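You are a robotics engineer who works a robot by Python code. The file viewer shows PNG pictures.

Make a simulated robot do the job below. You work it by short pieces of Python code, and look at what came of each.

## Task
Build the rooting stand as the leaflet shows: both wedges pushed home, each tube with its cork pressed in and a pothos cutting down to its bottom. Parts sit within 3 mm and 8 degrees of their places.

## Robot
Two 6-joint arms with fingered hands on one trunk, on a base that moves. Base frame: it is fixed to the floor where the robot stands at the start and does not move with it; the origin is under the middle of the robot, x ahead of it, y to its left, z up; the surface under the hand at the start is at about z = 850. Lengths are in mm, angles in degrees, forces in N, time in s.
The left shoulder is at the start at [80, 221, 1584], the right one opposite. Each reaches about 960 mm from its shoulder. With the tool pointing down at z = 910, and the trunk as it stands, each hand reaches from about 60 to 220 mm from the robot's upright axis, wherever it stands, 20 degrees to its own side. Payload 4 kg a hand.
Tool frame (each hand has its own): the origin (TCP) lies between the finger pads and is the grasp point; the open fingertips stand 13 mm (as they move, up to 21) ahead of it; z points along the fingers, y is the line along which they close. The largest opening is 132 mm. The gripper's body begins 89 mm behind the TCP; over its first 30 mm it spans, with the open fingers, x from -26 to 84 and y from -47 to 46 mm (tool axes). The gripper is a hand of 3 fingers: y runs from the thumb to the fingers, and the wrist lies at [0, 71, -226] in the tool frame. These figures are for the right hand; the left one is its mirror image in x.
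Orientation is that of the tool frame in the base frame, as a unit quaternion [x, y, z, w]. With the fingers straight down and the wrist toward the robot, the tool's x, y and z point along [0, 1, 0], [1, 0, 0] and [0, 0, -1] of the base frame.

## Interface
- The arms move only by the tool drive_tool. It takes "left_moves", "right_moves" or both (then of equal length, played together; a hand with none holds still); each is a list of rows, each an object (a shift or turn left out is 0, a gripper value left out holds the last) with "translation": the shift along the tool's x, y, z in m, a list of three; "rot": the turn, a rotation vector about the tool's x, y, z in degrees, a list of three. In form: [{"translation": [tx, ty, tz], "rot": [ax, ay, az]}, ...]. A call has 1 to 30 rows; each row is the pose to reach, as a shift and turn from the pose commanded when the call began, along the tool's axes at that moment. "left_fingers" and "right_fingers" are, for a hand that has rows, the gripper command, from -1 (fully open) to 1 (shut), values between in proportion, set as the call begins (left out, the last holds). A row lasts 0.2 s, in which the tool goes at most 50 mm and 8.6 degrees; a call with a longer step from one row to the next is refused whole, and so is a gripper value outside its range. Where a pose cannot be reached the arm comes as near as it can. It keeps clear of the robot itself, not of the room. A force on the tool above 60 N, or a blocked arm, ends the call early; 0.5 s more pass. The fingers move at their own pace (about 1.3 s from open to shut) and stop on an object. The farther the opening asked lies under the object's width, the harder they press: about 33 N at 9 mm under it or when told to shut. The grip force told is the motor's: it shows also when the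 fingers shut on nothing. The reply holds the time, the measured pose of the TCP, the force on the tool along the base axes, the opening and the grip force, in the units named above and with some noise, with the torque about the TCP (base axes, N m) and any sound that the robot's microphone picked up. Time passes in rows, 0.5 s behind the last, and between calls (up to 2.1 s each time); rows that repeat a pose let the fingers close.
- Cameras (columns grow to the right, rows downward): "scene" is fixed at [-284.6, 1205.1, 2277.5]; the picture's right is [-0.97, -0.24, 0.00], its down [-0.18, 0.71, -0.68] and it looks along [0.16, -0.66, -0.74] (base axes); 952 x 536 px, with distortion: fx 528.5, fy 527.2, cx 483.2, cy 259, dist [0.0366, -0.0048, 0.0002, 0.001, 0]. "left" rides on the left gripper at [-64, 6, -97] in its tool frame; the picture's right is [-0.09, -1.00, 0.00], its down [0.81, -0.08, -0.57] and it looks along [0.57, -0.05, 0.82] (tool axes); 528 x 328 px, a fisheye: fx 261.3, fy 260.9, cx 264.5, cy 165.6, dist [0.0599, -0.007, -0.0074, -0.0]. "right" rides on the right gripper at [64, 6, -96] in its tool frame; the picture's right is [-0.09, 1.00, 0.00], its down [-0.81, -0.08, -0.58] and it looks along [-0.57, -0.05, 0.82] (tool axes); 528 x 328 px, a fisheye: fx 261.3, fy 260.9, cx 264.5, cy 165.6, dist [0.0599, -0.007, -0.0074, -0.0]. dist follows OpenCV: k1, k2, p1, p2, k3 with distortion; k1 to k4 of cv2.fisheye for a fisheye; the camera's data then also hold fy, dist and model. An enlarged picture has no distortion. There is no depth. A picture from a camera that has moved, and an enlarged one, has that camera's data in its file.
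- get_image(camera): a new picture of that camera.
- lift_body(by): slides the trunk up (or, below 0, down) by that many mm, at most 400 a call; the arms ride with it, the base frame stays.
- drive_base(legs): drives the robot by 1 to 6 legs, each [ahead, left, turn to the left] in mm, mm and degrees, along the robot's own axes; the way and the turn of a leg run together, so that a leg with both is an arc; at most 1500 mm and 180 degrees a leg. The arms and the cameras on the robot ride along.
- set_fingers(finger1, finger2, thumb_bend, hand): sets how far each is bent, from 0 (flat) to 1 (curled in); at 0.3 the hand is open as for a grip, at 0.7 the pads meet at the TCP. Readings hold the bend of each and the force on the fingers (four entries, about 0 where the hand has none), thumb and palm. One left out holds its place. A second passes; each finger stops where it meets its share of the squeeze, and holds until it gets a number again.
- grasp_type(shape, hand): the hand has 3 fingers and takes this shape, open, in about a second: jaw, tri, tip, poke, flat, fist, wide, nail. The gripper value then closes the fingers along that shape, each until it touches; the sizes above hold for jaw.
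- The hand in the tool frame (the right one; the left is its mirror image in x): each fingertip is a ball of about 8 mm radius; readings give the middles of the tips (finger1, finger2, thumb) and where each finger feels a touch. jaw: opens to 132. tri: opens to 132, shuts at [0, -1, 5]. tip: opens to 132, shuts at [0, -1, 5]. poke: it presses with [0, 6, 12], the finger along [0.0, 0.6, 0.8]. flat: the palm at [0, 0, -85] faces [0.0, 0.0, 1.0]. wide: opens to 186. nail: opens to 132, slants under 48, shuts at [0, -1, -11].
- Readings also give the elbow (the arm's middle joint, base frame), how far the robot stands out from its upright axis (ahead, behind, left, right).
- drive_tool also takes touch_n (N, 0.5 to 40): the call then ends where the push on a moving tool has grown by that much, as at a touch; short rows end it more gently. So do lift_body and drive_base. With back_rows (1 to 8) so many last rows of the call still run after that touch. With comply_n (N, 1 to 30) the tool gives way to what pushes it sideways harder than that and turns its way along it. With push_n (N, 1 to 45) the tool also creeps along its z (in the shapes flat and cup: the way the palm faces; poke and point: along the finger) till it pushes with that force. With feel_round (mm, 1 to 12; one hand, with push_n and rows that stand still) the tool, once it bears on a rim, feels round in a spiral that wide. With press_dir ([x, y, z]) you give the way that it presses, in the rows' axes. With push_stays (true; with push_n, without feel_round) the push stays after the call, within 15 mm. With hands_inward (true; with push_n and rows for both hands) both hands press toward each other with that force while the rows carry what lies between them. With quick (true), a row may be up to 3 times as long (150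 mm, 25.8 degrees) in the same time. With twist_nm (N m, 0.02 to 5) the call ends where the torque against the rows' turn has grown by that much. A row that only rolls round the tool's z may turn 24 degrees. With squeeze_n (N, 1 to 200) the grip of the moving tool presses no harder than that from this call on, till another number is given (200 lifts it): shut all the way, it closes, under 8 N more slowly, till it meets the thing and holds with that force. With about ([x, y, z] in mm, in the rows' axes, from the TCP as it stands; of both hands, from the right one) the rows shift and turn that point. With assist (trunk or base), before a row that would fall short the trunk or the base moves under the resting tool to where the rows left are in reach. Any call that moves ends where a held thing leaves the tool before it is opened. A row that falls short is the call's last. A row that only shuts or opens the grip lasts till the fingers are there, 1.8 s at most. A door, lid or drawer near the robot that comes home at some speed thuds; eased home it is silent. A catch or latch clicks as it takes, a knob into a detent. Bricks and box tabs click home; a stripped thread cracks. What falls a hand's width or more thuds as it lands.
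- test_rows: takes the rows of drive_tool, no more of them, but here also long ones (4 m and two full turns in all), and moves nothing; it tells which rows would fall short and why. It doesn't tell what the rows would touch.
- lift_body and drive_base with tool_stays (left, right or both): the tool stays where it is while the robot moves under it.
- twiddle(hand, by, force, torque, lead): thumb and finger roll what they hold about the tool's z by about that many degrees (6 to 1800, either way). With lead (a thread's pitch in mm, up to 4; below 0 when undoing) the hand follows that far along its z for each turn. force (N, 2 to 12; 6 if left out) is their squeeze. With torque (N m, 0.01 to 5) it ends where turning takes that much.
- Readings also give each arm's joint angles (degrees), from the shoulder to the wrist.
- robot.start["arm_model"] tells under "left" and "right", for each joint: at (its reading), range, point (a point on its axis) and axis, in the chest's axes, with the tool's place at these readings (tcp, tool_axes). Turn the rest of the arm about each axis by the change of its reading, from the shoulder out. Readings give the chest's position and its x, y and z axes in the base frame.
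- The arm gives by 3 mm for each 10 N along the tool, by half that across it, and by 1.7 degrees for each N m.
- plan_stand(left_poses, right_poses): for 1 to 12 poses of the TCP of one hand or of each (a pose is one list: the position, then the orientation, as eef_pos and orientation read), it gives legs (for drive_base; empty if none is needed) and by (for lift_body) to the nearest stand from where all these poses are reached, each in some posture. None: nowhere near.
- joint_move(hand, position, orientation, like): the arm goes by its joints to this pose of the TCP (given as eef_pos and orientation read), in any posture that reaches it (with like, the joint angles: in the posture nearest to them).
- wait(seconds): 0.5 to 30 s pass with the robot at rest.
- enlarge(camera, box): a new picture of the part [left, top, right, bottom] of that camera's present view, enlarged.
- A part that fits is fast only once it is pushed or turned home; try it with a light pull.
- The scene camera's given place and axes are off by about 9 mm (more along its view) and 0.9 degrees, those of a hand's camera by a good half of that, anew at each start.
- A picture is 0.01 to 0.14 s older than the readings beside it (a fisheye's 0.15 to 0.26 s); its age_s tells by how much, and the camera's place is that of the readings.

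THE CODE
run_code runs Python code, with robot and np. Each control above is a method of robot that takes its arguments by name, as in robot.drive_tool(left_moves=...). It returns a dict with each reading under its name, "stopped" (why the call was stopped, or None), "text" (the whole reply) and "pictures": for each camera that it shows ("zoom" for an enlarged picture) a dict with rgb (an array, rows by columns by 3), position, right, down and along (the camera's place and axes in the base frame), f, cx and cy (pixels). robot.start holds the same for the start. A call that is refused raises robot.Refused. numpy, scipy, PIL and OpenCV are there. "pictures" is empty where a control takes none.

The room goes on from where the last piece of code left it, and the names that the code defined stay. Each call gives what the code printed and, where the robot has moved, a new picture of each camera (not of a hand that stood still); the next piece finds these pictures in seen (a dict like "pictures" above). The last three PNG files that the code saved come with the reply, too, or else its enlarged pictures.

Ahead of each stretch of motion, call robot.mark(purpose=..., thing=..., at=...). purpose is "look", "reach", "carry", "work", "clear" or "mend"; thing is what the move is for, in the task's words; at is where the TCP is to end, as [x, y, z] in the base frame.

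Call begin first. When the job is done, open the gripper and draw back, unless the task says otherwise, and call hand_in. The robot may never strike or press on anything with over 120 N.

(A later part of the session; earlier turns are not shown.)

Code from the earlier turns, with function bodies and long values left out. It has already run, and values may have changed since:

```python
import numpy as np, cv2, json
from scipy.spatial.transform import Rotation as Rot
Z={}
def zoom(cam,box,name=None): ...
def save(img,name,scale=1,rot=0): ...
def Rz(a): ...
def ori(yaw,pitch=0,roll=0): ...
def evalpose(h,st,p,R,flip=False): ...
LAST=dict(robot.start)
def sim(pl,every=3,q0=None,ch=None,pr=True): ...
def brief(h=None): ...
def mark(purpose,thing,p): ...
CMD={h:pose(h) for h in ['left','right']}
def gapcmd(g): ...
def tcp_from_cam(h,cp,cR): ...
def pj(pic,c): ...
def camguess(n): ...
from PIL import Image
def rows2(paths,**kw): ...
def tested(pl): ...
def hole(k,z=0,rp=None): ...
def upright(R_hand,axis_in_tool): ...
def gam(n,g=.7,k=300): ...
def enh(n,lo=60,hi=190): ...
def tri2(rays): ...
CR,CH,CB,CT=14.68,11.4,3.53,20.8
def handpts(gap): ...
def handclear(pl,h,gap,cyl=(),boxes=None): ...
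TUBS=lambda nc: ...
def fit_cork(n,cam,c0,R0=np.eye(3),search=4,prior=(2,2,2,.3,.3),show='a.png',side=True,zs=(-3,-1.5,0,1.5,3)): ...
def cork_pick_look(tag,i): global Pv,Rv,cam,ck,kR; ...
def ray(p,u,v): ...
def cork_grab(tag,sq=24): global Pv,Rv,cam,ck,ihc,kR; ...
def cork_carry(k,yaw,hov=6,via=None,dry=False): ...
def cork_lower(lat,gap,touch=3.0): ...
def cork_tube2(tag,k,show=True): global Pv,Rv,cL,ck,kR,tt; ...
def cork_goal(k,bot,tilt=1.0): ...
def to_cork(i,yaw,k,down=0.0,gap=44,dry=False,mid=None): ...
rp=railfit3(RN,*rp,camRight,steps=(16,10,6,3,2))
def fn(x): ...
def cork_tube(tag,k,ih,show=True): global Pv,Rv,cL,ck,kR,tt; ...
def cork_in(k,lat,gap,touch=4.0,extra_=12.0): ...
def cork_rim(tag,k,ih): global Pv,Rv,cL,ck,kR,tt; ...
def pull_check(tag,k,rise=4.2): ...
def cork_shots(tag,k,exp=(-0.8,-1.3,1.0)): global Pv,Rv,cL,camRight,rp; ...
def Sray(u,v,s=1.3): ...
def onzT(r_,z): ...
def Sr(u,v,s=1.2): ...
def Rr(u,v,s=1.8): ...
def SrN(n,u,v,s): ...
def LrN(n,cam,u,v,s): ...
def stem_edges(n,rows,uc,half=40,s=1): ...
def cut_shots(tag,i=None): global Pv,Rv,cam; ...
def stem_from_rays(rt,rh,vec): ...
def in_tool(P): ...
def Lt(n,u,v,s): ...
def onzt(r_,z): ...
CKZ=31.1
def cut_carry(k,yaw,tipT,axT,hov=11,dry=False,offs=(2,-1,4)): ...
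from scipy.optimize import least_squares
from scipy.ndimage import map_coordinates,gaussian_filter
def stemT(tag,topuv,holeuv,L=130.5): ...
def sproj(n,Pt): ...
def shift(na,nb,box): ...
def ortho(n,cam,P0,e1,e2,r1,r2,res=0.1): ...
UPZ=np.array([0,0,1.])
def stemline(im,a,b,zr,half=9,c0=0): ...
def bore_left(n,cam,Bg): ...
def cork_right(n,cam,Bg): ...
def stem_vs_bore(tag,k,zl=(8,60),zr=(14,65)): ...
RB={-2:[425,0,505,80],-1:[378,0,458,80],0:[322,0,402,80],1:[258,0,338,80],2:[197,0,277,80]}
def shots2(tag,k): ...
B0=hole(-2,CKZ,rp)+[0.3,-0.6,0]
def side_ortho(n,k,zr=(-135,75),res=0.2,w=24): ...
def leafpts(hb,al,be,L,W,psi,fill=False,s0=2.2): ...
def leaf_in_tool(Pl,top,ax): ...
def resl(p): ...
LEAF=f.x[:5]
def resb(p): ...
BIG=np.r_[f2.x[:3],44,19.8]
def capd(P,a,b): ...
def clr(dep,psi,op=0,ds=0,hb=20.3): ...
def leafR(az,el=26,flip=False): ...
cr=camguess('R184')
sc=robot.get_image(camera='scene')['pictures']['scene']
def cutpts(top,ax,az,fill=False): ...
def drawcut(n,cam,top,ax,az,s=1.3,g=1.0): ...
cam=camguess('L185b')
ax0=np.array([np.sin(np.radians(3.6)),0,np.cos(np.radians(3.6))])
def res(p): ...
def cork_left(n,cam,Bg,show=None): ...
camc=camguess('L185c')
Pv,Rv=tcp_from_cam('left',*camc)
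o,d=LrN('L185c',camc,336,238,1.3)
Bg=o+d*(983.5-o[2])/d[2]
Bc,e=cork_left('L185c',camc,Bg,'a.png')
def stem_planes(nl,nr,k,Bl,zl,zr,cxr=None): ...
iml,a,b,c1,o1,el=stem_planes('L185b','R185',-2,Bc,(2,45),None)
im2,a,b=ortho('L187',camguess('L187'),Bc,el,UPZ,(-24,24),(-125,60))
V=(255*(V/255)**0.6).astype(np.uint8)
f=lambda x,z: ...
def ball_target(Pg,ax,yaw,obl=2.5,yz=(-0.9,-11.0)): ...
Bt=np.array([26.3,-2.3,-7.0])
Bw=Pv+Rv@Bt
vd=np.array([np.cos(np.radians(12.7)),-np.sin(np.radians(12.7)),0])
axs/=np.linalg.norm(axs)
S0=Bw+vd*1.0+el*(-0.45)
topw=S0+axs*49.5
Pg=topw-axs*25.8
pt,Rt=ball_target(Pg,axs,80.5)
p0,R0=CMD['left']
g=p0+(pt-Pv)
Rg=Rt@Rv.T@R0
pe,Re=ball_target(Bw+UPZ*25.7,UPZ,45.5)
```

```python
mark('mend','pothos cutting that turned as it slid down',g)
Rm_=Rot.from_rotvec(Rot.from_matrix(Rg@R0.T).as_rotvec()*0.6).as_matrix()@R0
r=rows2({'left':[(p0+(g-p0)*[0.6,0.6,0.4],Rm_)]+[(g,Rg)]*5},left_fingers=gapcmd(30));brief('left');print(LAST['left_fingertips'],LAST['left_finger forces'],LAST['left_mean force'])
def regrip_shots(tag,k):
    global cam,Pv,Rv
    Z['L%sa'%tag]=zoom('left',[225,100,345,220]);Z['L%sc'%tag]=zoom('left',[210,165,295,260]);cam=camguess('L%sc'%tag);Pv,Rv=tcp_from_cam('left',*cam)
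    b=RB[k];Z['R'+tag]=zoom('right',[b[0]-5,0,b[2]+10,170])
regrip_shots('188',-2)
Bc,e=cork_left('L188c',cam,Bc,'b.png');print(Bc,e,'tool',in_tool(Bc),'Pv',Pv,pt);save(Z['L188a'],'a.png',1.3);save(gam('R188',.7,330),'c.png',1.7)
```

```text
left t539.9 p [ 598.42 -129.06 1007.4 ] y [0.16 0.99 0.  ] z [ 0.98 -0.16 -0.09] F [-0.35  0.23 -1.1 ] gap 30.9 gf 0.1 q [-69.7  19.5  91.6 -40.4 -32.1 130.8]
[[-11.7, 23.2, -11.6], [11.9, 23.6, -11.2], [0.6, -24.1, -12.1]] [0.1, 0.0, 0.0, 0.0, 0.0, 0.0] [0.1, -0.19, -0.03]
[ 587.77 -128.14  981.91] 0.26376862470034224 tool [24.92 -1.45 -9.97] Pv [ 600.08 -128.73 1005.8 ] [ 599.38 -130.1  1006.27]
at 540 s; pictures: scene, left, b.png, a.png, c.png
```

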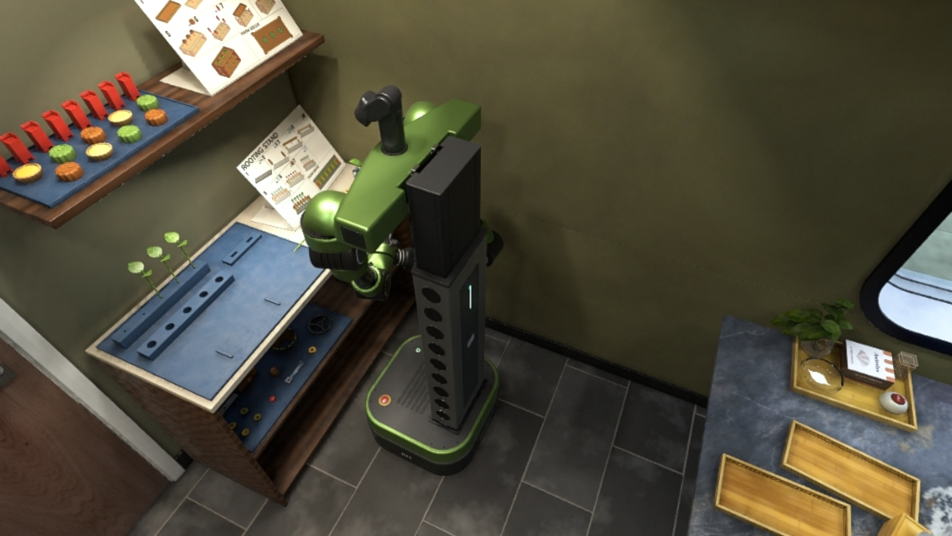

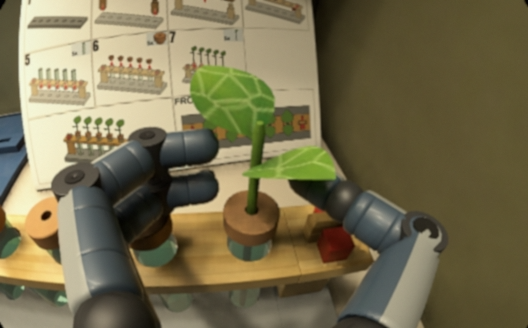

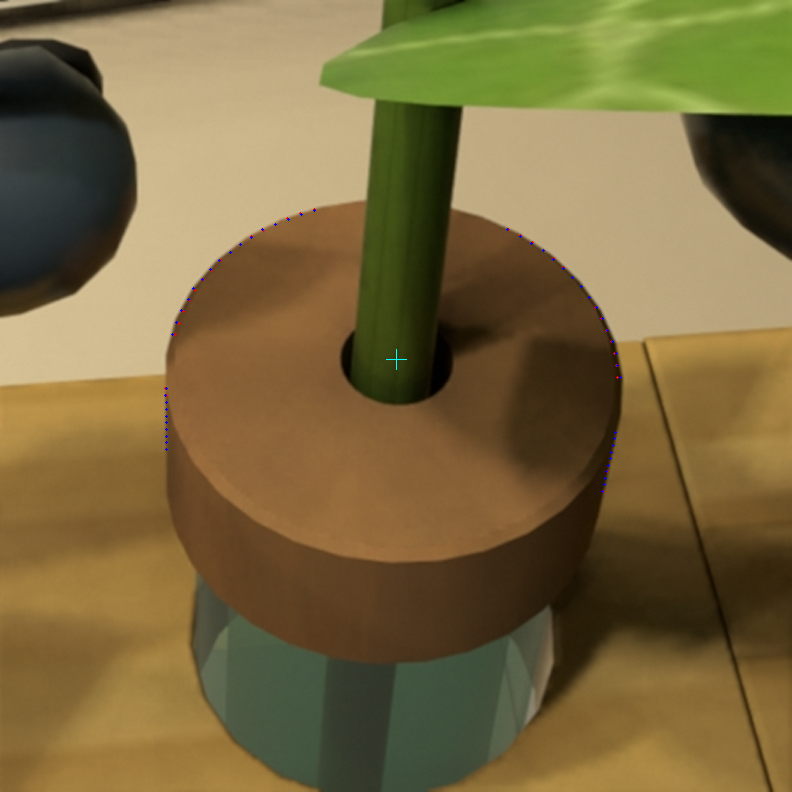

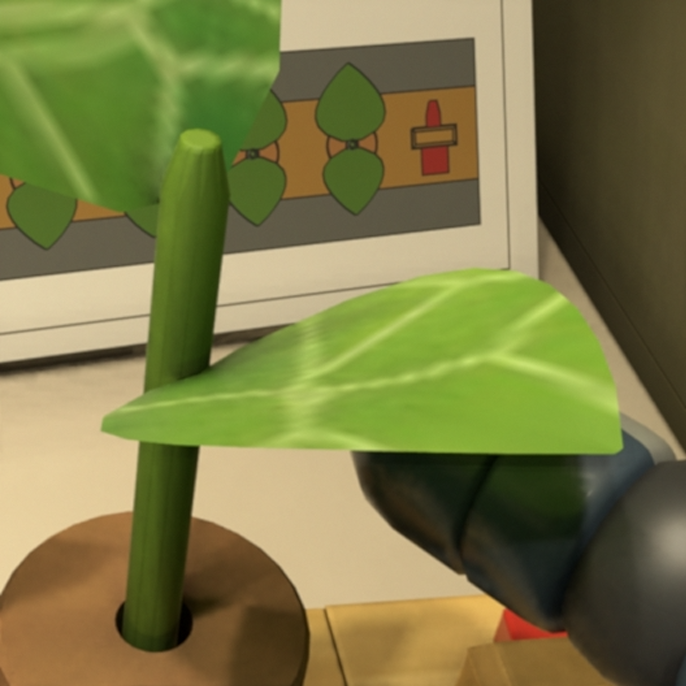

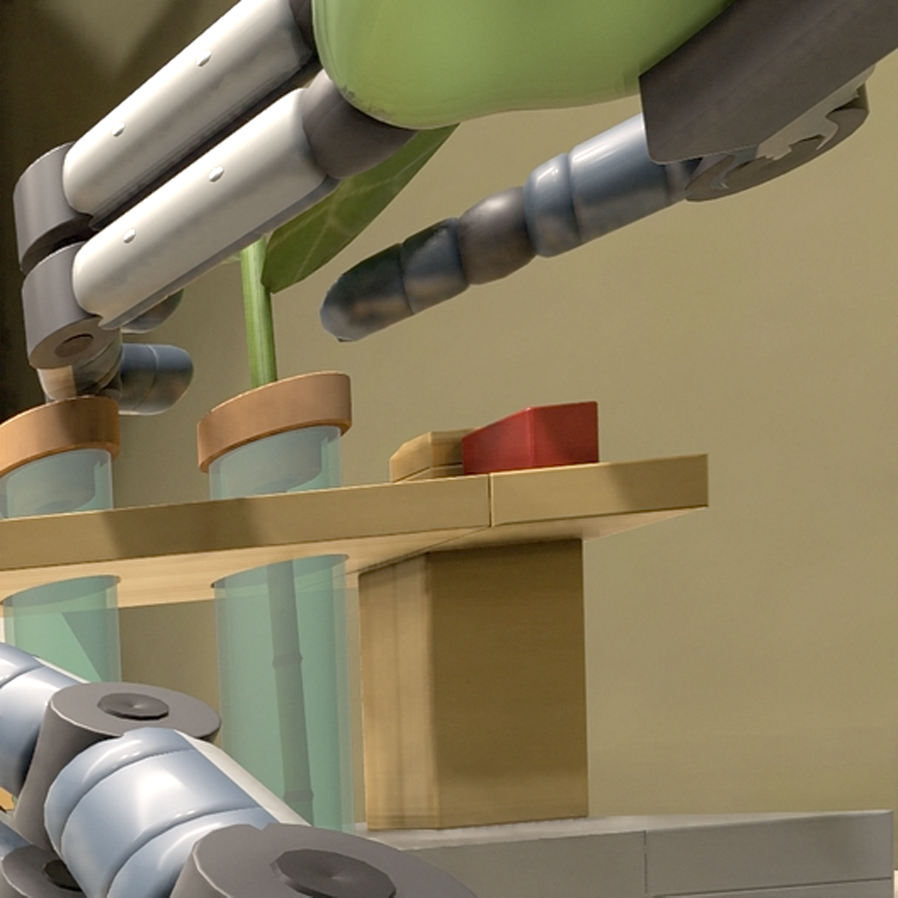

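```python
p0,R0=CMD['left']
r=rows2({'left':[(p0,R0)]*6},left_fingers=gapcmd(0.8),squeeze_n=2);brief('left');print(LAST['left_fingertips'],LAST['left_finger forces'],r.get('left_touch'),LAST['left_mean force'])
regrip_shots('189',-2);save(Z['L189a'],'a.png',1.3);save(Z['L189c'],'b.png',1.3);save(gam('R189',.7,330),'c.png',1.7)
```

```text
left t542.5 p [ 598.42 -129.06 1007.5 ] y [0.16 0.99 0.  ] z [ 0.98 -0.16 -0.09] F [ 0.27  0.67 -0.4 ] gap 2.8 gf 1.8 q [-69.7  19.5  91.7 -40.5 -32.1 130.8]
[[-11.9, 7.9, -11.2], [11.7, 8.2, -10.7], [0.2, -12.1, -11.5]] [0.9, 0.8, 0.1, 0.1, 1.7, 0.0] [[-12.1, 2.0, -12.2], [10.5, 0.8, -11.0], [-0.7, -3.7, -11.5]] [0.16, -0.11, 0.07]
at 543 s; pictures: scene, left, a.png, b.png, c.png
```

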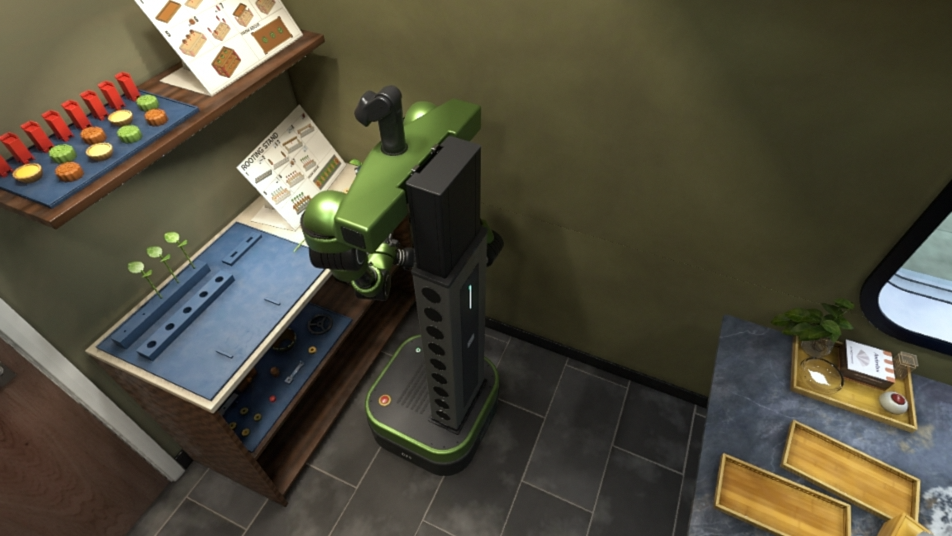

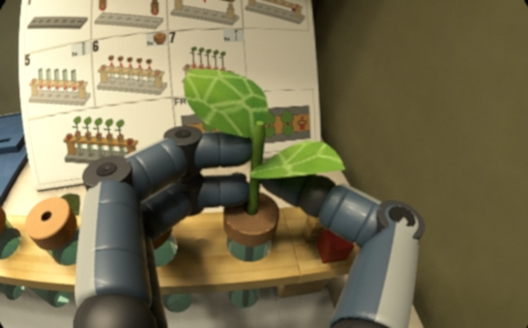

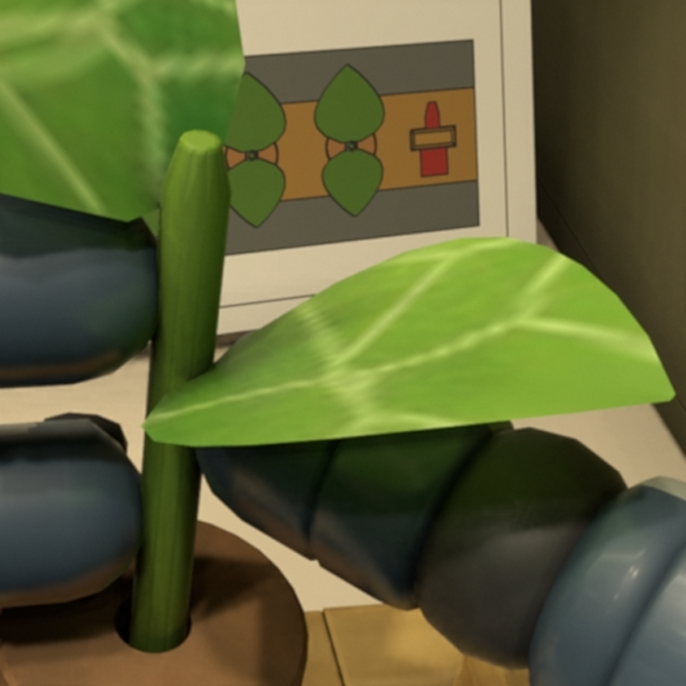

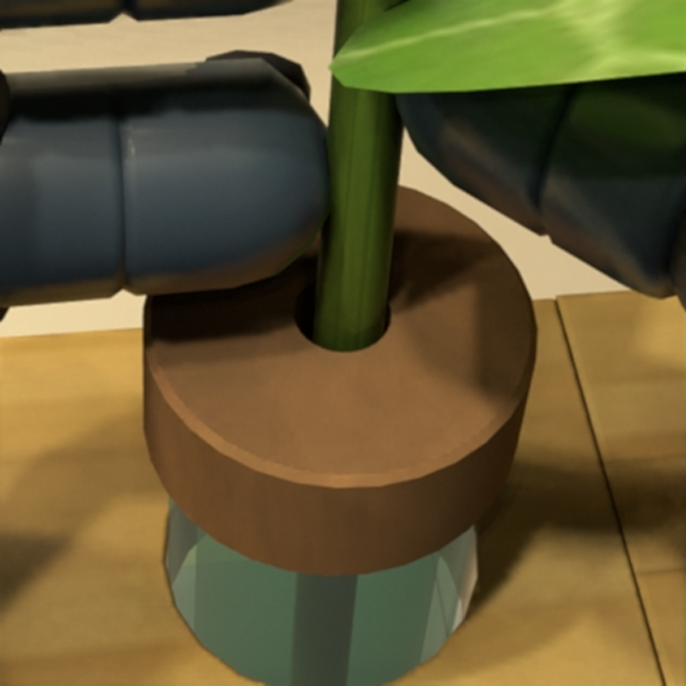

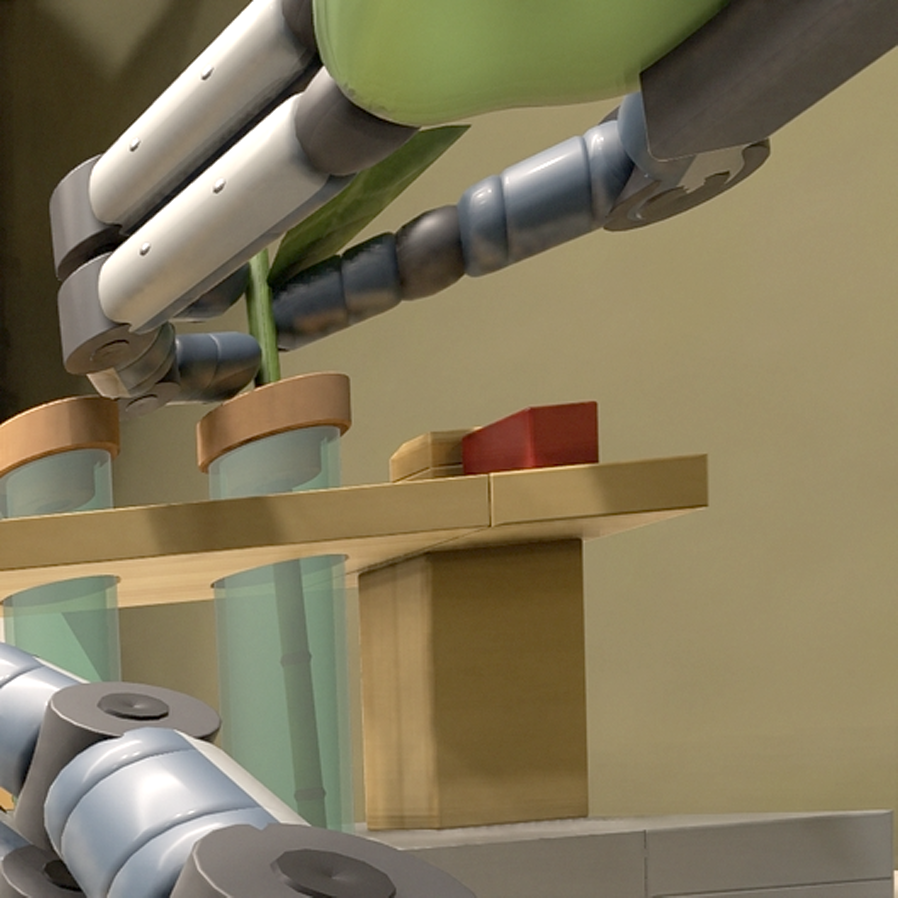

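```python
def darkband(im,a,b,zrs,c0=0,half=8.5,wd=4.8):
    L=gaussian_filter(np.log(im.mean(2)+8),(6,1.2));G=np.gradient(L,axis=1);n=int(round(wd/2/0.1));out=[]
    for j in range(0,len(b),10):
        if not any(z0<=b[j]<=z1 for z0,z1 in zrs): continue
        idx=np.where(np.abs(a-c0)<half)[0]
        if im[j,idx[0]-n:idx[-1]+n].max(1).min()==0: continue
        sc=np.array([min(-G[j,i-n-2:i-n+3].min(),G[j,i+n-2:i+n+3].max())+0.3*(G[j,i+n]-G[j,i-n]) for i in idx]);i=idx[sc.argmax()]
        l=i-n-4+G[j,i-n-4:i-n+5].argmin();r_=i+n-4+G[j,i+n-4:i+n+5].argmax();out.append((b[j],(a[l]+a[r_])/2,a[r_]-a[l]))
    return np.array(out)
def rfit(o):
    f=least_squares(lambda c:o[:,1]-np.polyval(c,o[:,0]),[0,np.median(o[:,1])],loss='cauchy',f_scale=0.12);return f.x,np.median(np.abs(f.fun))
def tube_edges(im,a,b,zr,c0,r=(11.3,14.2)):
    L=gaussian_filter(im,(8,1.0,0));G=np.linalg.norm(np.gradient(L,axis=1),axis=2);out=[]
    for j in np.where((b>zr[0])&(b<zr[1]))[0][::10]:
        e=[]
        for sg in(-1,1):
            m=np.where((sg*(a-c0)>r[0])&(sg*(a-c0)<r[1]))[0];e.append(a[m[G[j,m].argmax()]])
        out.append((b[j],e[0],e[1]))
    return np.array(out)
B0=hole(-2,CKZ,rp)+[0.3,-0.6,0];cr=camguess('R189');cx,w,zz,er,_,_,_=cork_right('R189',cr,B0)
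imr,a,b=ortho('R189',cr,B0,er,UPZ,(-24,24),(-125,40));o=darkband(imr,a,b,[(-95,-40)],cx);c2,e2=rfit(o);te=tube_edges(imr,a,b,(-70,-42),cx)
print(cx,w,c2,e2,np.median(o[:,2]));print(te[::4].round(1).T)
Z['L189d']=zoom('left',[200,215,300,328]);Bc,e=cork_left('L188c',camguess('L188c'),Bc);d=Bc-cam[0];d[2]=0;d/=np.linalg.norm(d);el=np.array([d[1],-d[0],0])
im1,_,_=ortho('L189c',cam,Bc,el,UPZ,(-24,24),(-125,40));im2,_,_=ortho('L189d',camguess('L189d'),Bc,el,UPZ,(-24,24),(-125,40));iml=np.where(im1.max(2,keepdims=True)>0,im1,im2)
o1=darkband(iml,a,b,[(-120,-98),(-47,-33)],0);print(o1[::3].round(1).T)
V=np.hstack([iml,imr])[::-1];V=(255*(V/255)**0.6).astype(np.uint8).copy()
for off,oo,x0 in((0,o1,0),(len(a),o,cx)):
    f=lambda x,z:(int(round(off+(x+24)*10)),int(round((40-z)*10)));cv2.line(V,f(x0,40),f(x0,-125),(0,0,255),1)
    for z,x,_ in oo: cv2.circle(V,f(x,z),2,(255,0,0),-1)
Image.fromarray(cv2.resize(V,None,fx=.7,fy=.7,interpolation=cv2.INTER_AREA)).save('b.png')
def leafaz(n,s,topuv,tipuv,ztop):
    t_=onzt(Lt(n,*topuv,s),ztop);o,d=Lt(n,*tipuv,s);ss=np.arange(20,130,.05);P=o+ss[:,None]*d;return t_,P
t_,P=leafaz('L189a',1.3,(200,140),(674,398),-12.3);Pw=(P-t_)@Rv.T;q=Pw[np.abs(Pw[:,2]-(-4.1+1.3)).argmin()];print('top',t_,'tip by height',q,np.degrees(np.arctan2(-q[1],-q[0])))
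i=np.where(np.diff(np.sign(np.linalg.norm(Pw,axis=1)-37.0)))[0];print([(Pw[j].round(1),np.degrees(np.arctan2(-Pw[j][1],-Pw[j][0])).round(1)) for j in i])
```

```text
-3.6705882352938293 29.047058823529827 [-0.05 -3.32] 0.03533603411025954 5.1000000000000725
[[-69.9 -65.9 -61.9 -57.9 -53.9 -49.9 -45.9]
 [-15.7 -15.8 -15.8 -15.7 -15.9 -15.8 -15.9]
 [  8.9   8.9   9.3   8.9   8.9   9.    9.1]]
[[-119.  -116.  -113.  -110.  -107.  -104.  -101.   -98.   -44.   -41.   -38.   -35. ]
 [   2.9    2.     1.9    1.9    2.     2.4    8.2   -5.4    1.1    1.     1.     1. ]
 [   4.7    5.6    5.6    5.6    5.3    4.4    4.6    4.5    5.3    5.2    5.3    5.3]]
top [-25.63  -1.27 -12.3 ] tip by height [-25.8  -26.61  -2.79] 45.88362956824928
[]
at 543 s; pictures: b.png
```

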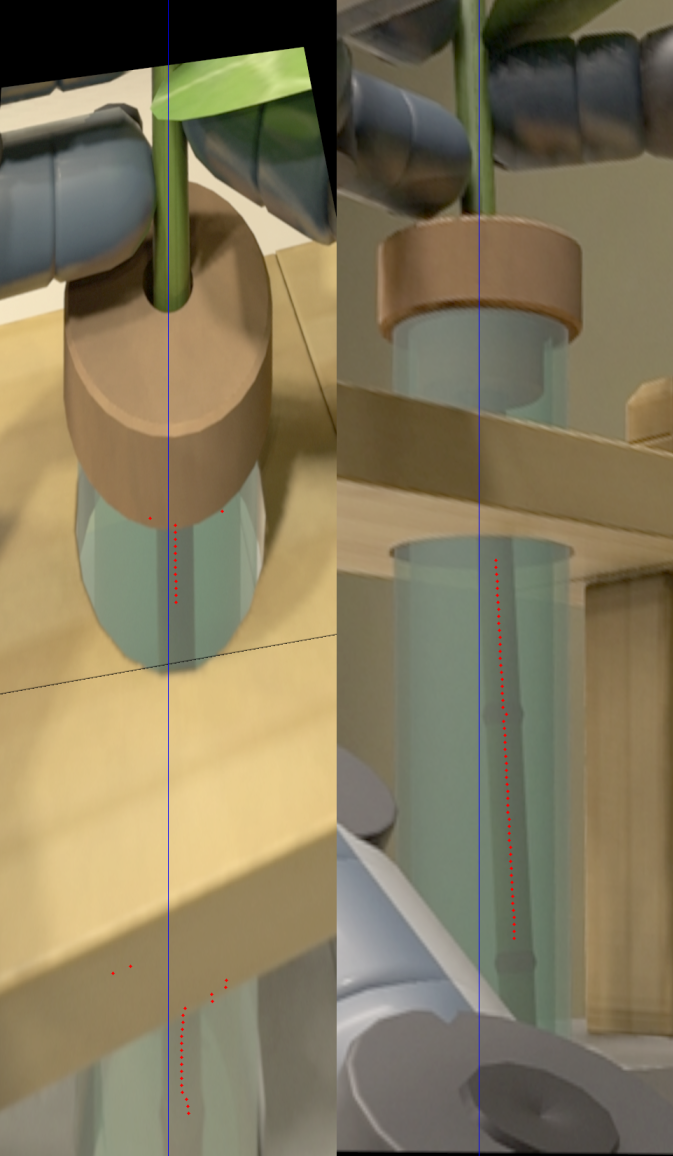

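```python
def straighten(Bt,dtop,dfoot,dyaw=0,dz=0,f=1.0):
    """pose that puts the held stem on the tube's axis; Bt: cork top in the tool frame"""
    p0,R0=CMD['left'];Bw=p0+R0@Bt;S=Bw+np.r_[dtop,0];ax=np.r_[np.array(dtop)-np.array(dfoot),124.5];ax/=np.linalg.norm(ax)
    Q=Rz(dyaw*f)@Rot.from_rotvec(np.cross(ax,UPZ)*min(1,2*f)).as_matrix();S1=S+(Bw-S)*min(1,2*f)
    return S1+Q@(p0-S)+[0,0,dz*min(1,5*f)],Q@R0
Bt=np.array([24.0,-1.45,-11.0]);fs=np.array([.04,.11,.2,.31,.43,.55,.67,.78,.87,.94,.98,1,1,1,1,1])
W=[straighten(Bt,(0.4,-0.54),(-8.4,0.0),-45,2.5,f) for f in fs]
pl={'left':(*CMD['left'],np.array([w[0] for w in W]),np.array([w[1] for w in W]))};sim(pl,2);ok=tested(pl);print(ok)
if ok:
    mark('mend','pothos cutting: stand it upright and turn its leaves across the rail',W[-1][0])
    r=rows2({'left':W});brief('left');print(LAST['left_fingertips'],LAST['left_finger forces'],r.get('left_touch'),LAST['left_mean force'])
    regrip_shots('190',-2);Z['L190d']=zoom('left',[200,215,300,328]);save(Z['L190a'],'a.png',1.3);save(Z['L190c'],'b.png',1.3);save(gam('R190',.7,330),'c.png',1.7)
```

```text
l 0 [ 599 -132 1007] q [-68  19  92 -36 -30 127] m38 e0.0 dq4 el [270 291 940] wr [ 393  -19 1027]
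l 2 [ 599 -133 1009] q [-66  17  95 -17 -26 108] m41 e0.0 dq11 el [271 307 934] wr [ 407    5 1024]
l 4 [ 597 -135 1010] q [-61  14  98  19 -24  74] m45 e0.0 dq19 el [273 326 927] wr [ 433   35 1018]
l 6 [ 596 -137 1010] q [-56  13  98  48 -32  47] m48 e0.0 dq12 el [281 336 926] wr [ 467   61 1016]
l 8 [ 595 -138 1010] q [-52  14  97  63 -43  35] m49 e0.0 dq5 el [292 338 928] wr [ 499   78 1016]
l 10 [ 594 -139 1010] q [-49  15  96  69 -49  30] m51 e0.0 dq2 el [299 337 930] wr [ 517   85 1016]
l 12 [ 594 -139 1010] q [-49  15  95  69 -50  30] m51 e0.0 dq0 el [301 336 930] wr [ 520   86 1016]
l 14 [ 594 -139 1010] q [-49  15  95  69 -50  30] m51 e0.0 dq0 el [301 336 930] wr [ 520   86 1016]
l 15 [ 594 -139 1010] q [-49  15  95  69 -50  30] m51 e0.0 dq0 el [301 336 930] wr [ 520   86 1016]
left rows 16 min margin 38.5 max step 19.2
True
left t545.8 p [ 593.98 -136.9  1011.1 ] y [0.81 0.58 0.01] z [ 0.58 -0.81 -0.03] F [ 1.14 -0.08 -0.2 ] gap 2.7 gf 1.9 q [-49.5  14.6  96.8  67.9 -49.3  31. ]
[[-12.5, 8.2, -10.4], [11.7, 8.2, -10.7], [-0.6, -10.7, -12.1]] [0.9, 0.7, 0.0, 0.1, 1.8, 0.0] [[-12.1, 2.0, -12.1], [11.1, 0.7, -12.5], [-1.1, -4.1, -11.4]] [-0.06, -0.09, -0.09]
at 546 s; pictures: scene, left, a.png, b.png, c.png
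```

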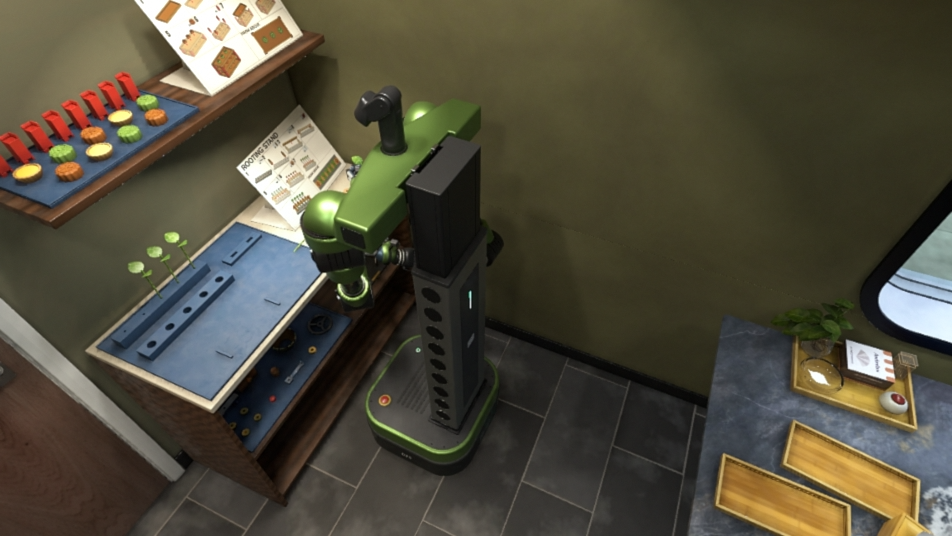

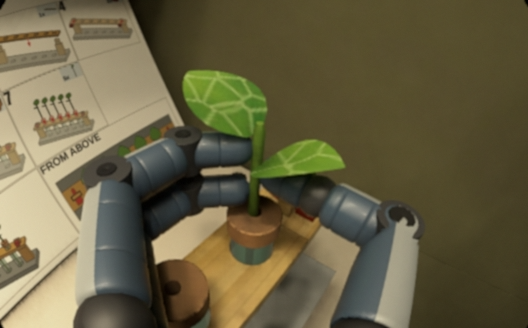

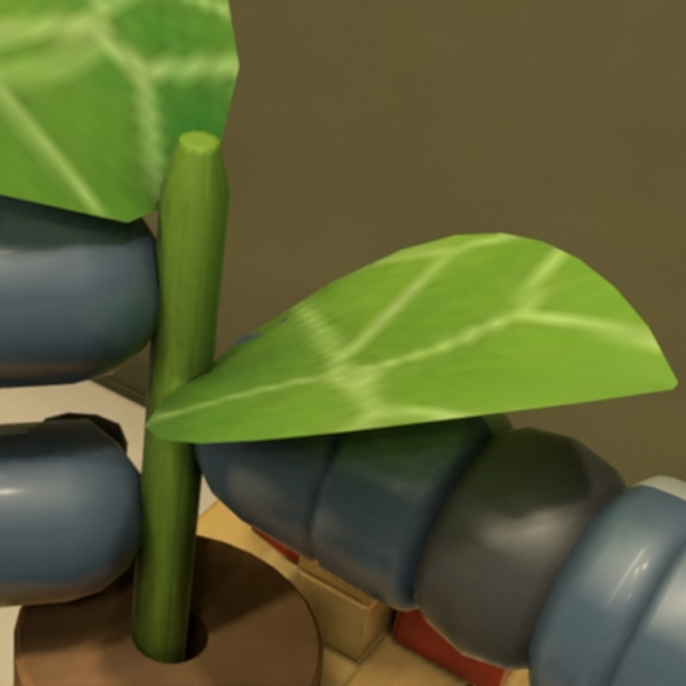

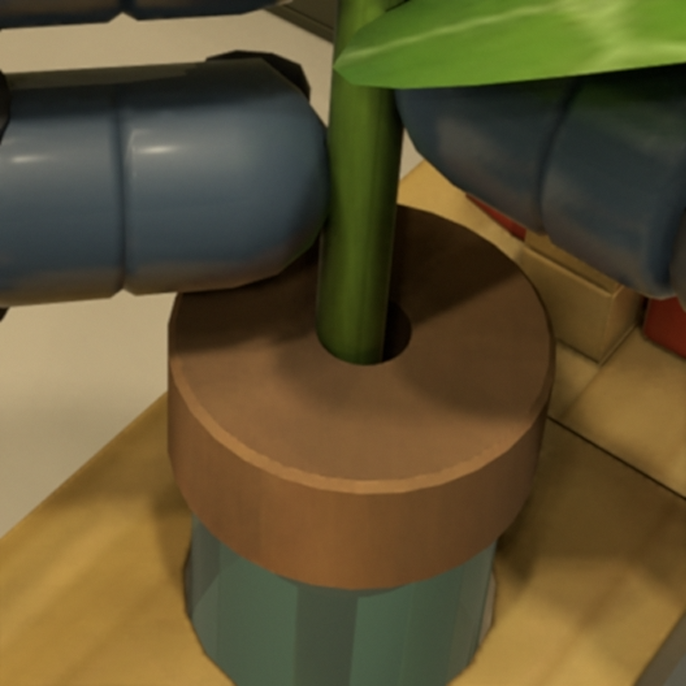

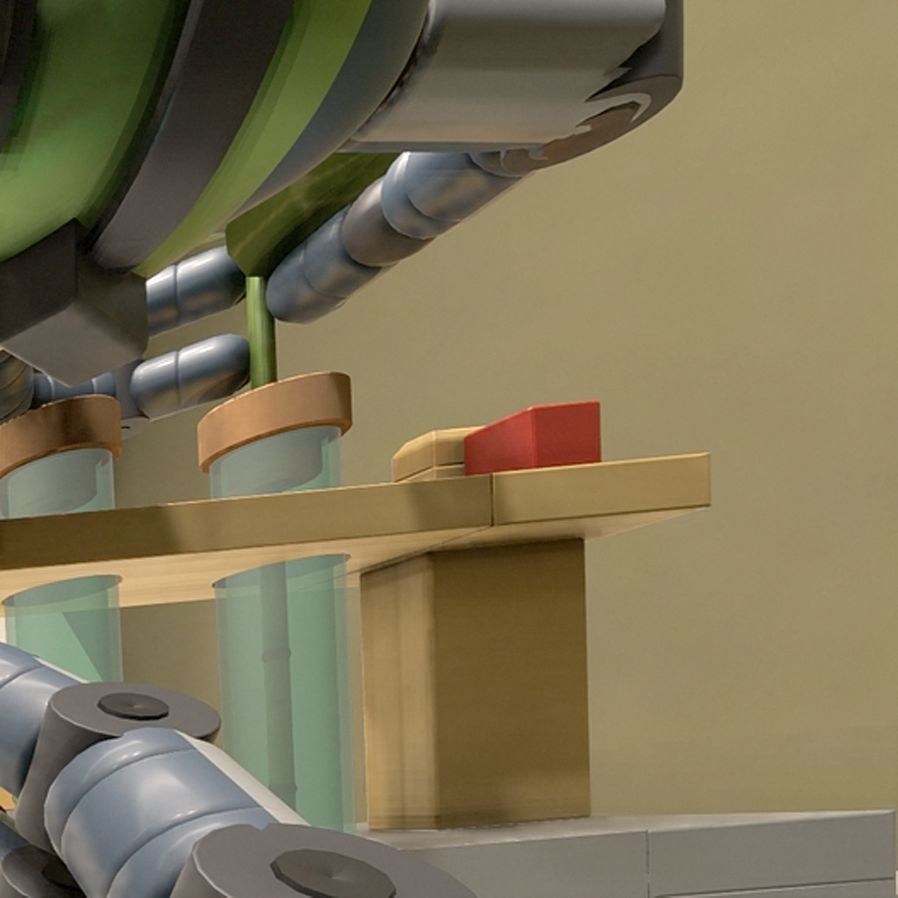

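```python
def insitu(tag,k,Bg,zl=((-47,-33),(-125,-100)),fit=True):
    global Bc
    B0=hole(k,CKZ,rp)+[0.3,-0.6,0];cr=camguess('R'+tag);cx,w,zz,er,_,_,_=cork_right('R'+tag,cr,B0)
    imr,a,b=ortho('R'+tag,cr,B0,er,UPZ,(-24,24),(-125,40));o=darkband(imr,a,b,[(-95,-42)],cx);c2,e2=rfit(o);te=tube_edges(imr,a,b,(-70,-44),cx);tm=np.median((te[:,1]+te[:,2])/2)
    tube=lambda z:cx+(tm-cx)*z/(-57)
    print('right: cork %.2f tube(-57) %.2f | stem-tube top %.2f foot %.2f (res %.2f)'%(cx,tm,np.polyval(c2,4.8)-tube(4.8),np.polyval(c2,-119.5)-tube(-119.5),e2),'er',er[:2].round(2))
    cl=camguess('L%sc'%tag);Bc=Bg
    if fit: Bc,e=cork_left('L%sc'%tag,cl,Bg,'a.png');print('cork in tool',in_tool(Bc).round(2),'res %.2f'%e)
    d=Bc-cl[0];d[2]=0;D=np.linalg.norm(d);d/=D;el=np.array([d[1],-d[0],0])
    im1,_,_=ortho('L%sc'%tag,cl,Bc,el,UPZ,(-24,24),(-125,40));im2,_,_=ortho('L%sd'%tag,camguess('L%sd'%tag),Bc,el,UPZ,(-24,24),(-125,40));m=cv2.erode((im1.max(2)>0).astype(np.uint8),np.ones((9,9)))[...,None]>0;iml=np.where(m,im1,im2)
    o1=darkband(iml,a,b,zl,0);print('left el',el[:2].round(2),'D %.1f H %.1f'%(D,cl[0][2]-Bc[2]));print(o1[::4,:2].round(1).T)
    V=np.hstack([iml,imr])[::-1];V=(255*(V/255)**0.6).astype(np.uint8).copy()
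    for off,oo,x0,x1 in((0,o1,0,0),(len(a),o,tube(40),tube(-125))):
        f=lambda x,z:(int(round(off+(x+24)*10)),int(round((40-z)*10)));cv2.line(V,f(x0,40),f(x1,-125),(0,0,255),1)
        for z,x,_ in oo: cv2.circle(V,f(x,z),2,(255,0,0),-1)
        for z in range(-120,40,10): cv2.putText(V,'-%d'%z if z>=0 else '%d'%z,f(-24,z-.7),cv2.FONT_HERSHEY_SIMPLEX,0.6,(255,255,0),1)
    Image.fromarray(cv2.resize(V,None,fx=.7,fy=.7,interpolation=cv2.INTER_AREA)).save('b.png')
o,d=Lt('L190c',365,330,1.3);Bg=Pv+Rv@(o+d*(-8.5-o[2])/d[2]);insitu('190',-2,Bg)
```

```text
right: cork -3.84 tube(-57) -3.50 | stem-tube top -0.89 foot -0.74 (res 0.04) er [-0.66 -0.75]
cork in tool [27.92 -3.22 -8.71] res 0.46
left el [-0.84 -0.55] D 93.7 H 101.8
[[-125.  -121.  -117.  -113.  -109.  -105.  -101.   -44.   -40.   -36. ]
 [  -3.2   -1.3   -1.    -0.3   -0.     1.8   -3.7   -0.8   -0.9   -0.9]]
at 546 s; pictures: a.png, b.png
```

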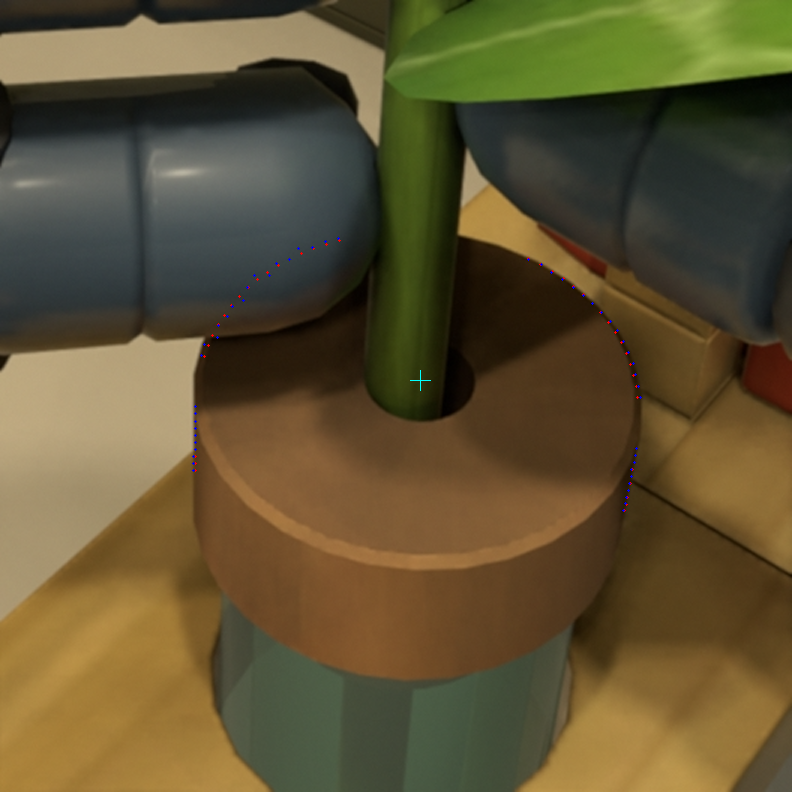

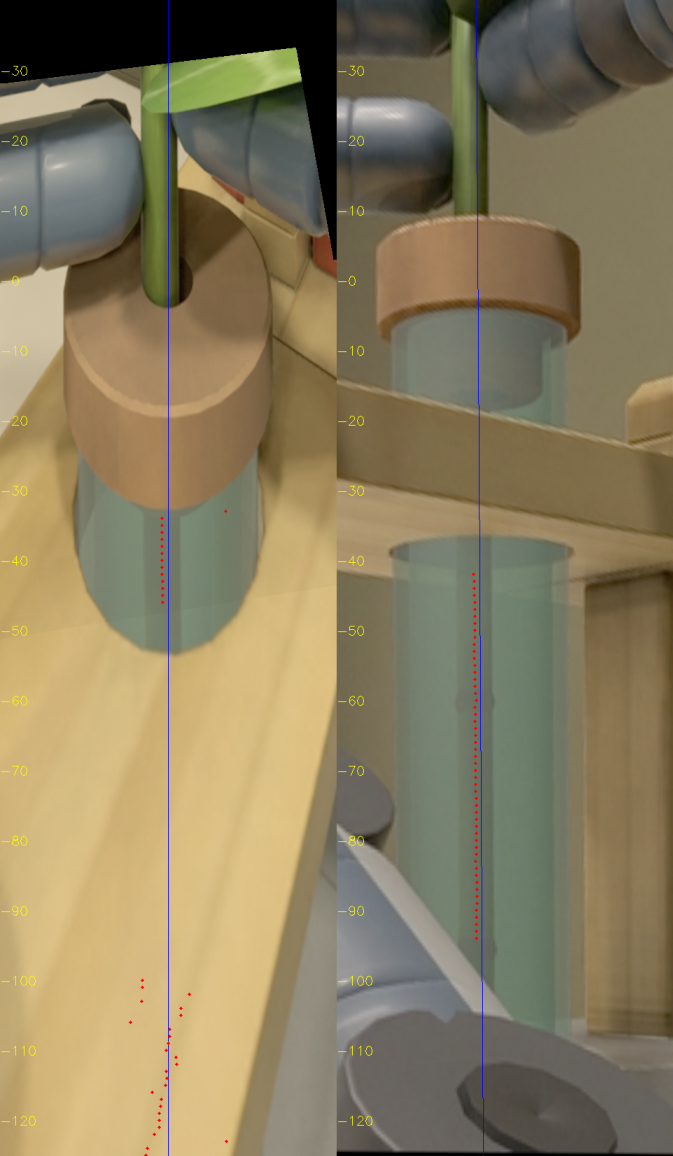

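```python
p0,R0=CMD['left'];g=p0+R0@np.array([0,-1.0,0.5])+[0,0,-2.9]
mark('mend','pothos cutting: set it down on the tube floor',g)
r=rows2({'left':[(p0+(g-p0)*[1,1,0.3],R0),(p0+(g-p0)*[1,1,0.7],R0),(g,R0),(g,R0),(g,R0)]});brief('left');print(LAST['left_mean force'],LAST['left_finger forces'],r.get('left_touch'))
regrip_shots('191',-2);Z['L191d']=zoom('left',[200,215,300,328]);o,d=Lt('L191c',345,315,1.3);Bg=Pv+Rv@(o+d*(-9.5-o[2])/d[2]);insitu('191',-2,Bg,zl=((-47,-33),))
```

```text
left t546.9 p [ 591.9  -137.72 1007.6 ] y [0.81 0.59 0.01] z [ 0.59 -0.81 -0.03] F [0.1  0.02 1.2 ] gap 2.7 gf 2.4 q [-49.6  14.5  96.5  68.2 -49.1  30.5]
[-0.29, -0.42, 1.47] [0.9, 0.7, 0.0, 0.0, 1.6, 0.0] [[-12.1, 2.2, -11.7], [11.3, 0.2, -12.8], [0.3, -3.4, -12.0]]
right: cork -3.30 tube(-57) -3.40 | stem-tube top -0.33 foot 0.47 (res 0.03) er [-0.66 -0.75]
cork in tool [25.27 -2.34 -9.02] res 0.44
left el [-0.83 -0.56] D 93.6 H 99.0
[[-46.  -42.  -38.  -34. ]
 [ -0.1  -0.1  -0.2  -0.2]]
at 547 s; pictures: scene, a.png, b.png
```

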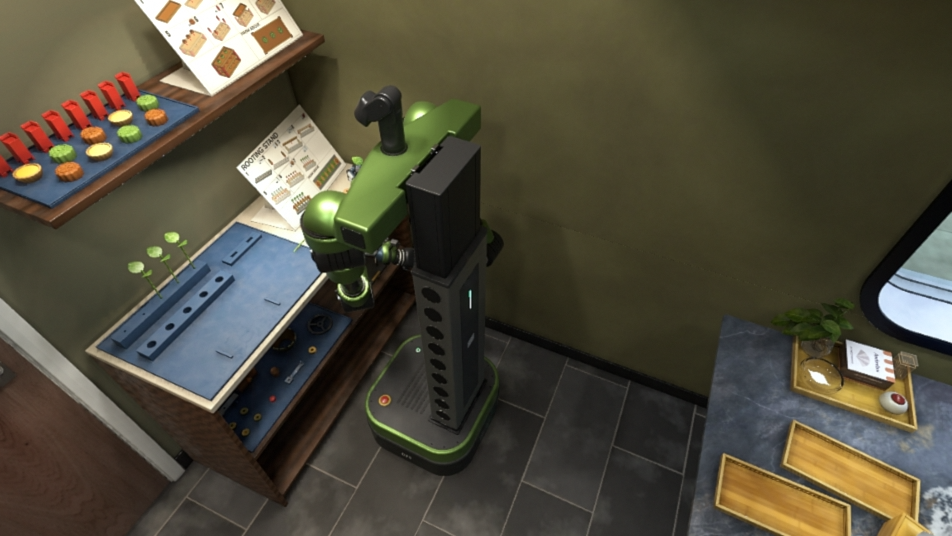

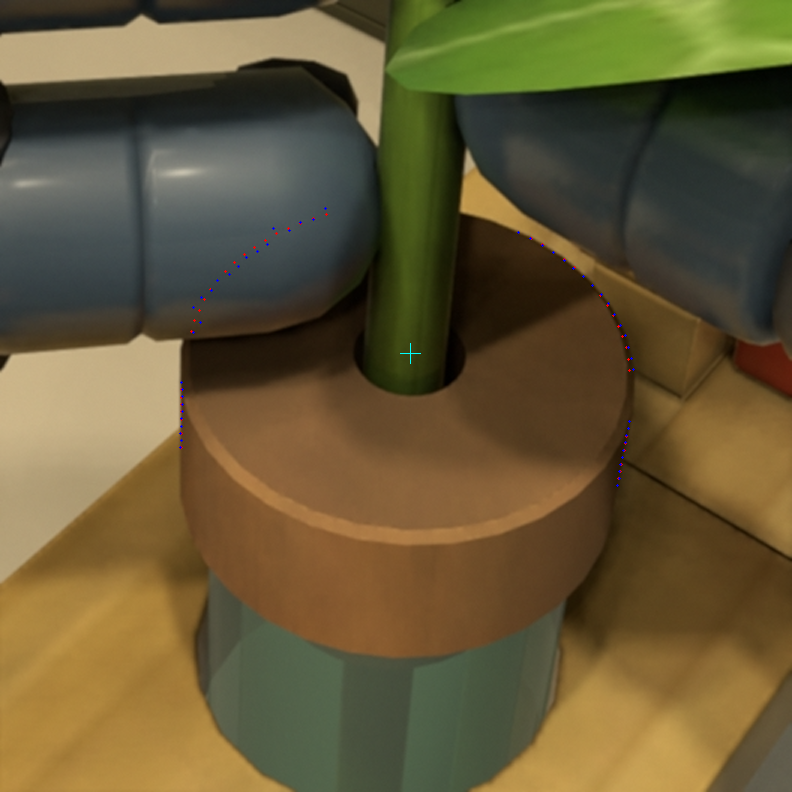

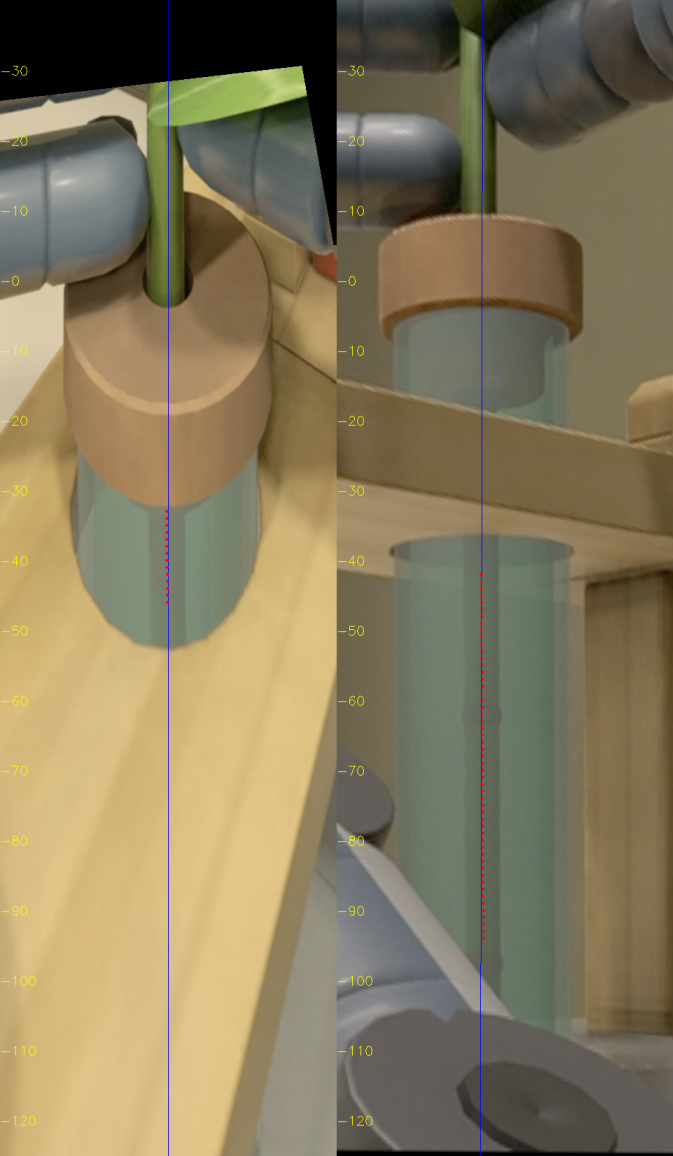

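```python
p0,R0=CMD['left'];mark('clear','pothos cutting',p0)
r=rows2({'left':[(p0,R0)]*4},left_fingers=gapcmd(30));brief('left');print(LAST['left_mean force'],LAST['left_finger forces'])
regrip_shots('192',-2);Z['L192d']=zoom('left',[200,215,300,328]);insitu('192',-2,Bc,zl=((-47,-33),));save(Z['L192a'],'c.png',1.3)
```

```text
left t548.7 p [ 592.1  -137.68 1006.7 ] y [0.81 0.59 0.01] z [ 0.59 -0.81 -0.03] F [ 0.04  0.31 -0.4 ] gap 29.5 gf 0.0 q [-49.6  14.5  96.5  68.2 -49.1  30.4]
[0.04, -0.1, 0.42] [0.0, 0.0, 0.0, 0.0, 0.0, 0.1]
right: cork -3.22 tube(-57) -3.30 | stem-tube top -0.92 foot 0.43 (res 0.02) er [-0.66 -0.75]
cork in tool [24.16 -2.54 -9.34] res 0.59
left el [-0.83 -0.56] D 93.2 H 98.0
[[-46.  -42.  -38.  -34. ]
 [ -0.5  -0.5  -0.6  -0.7]]
at 549 s; pictures: scene, left, a.png, b.png, c.png
```

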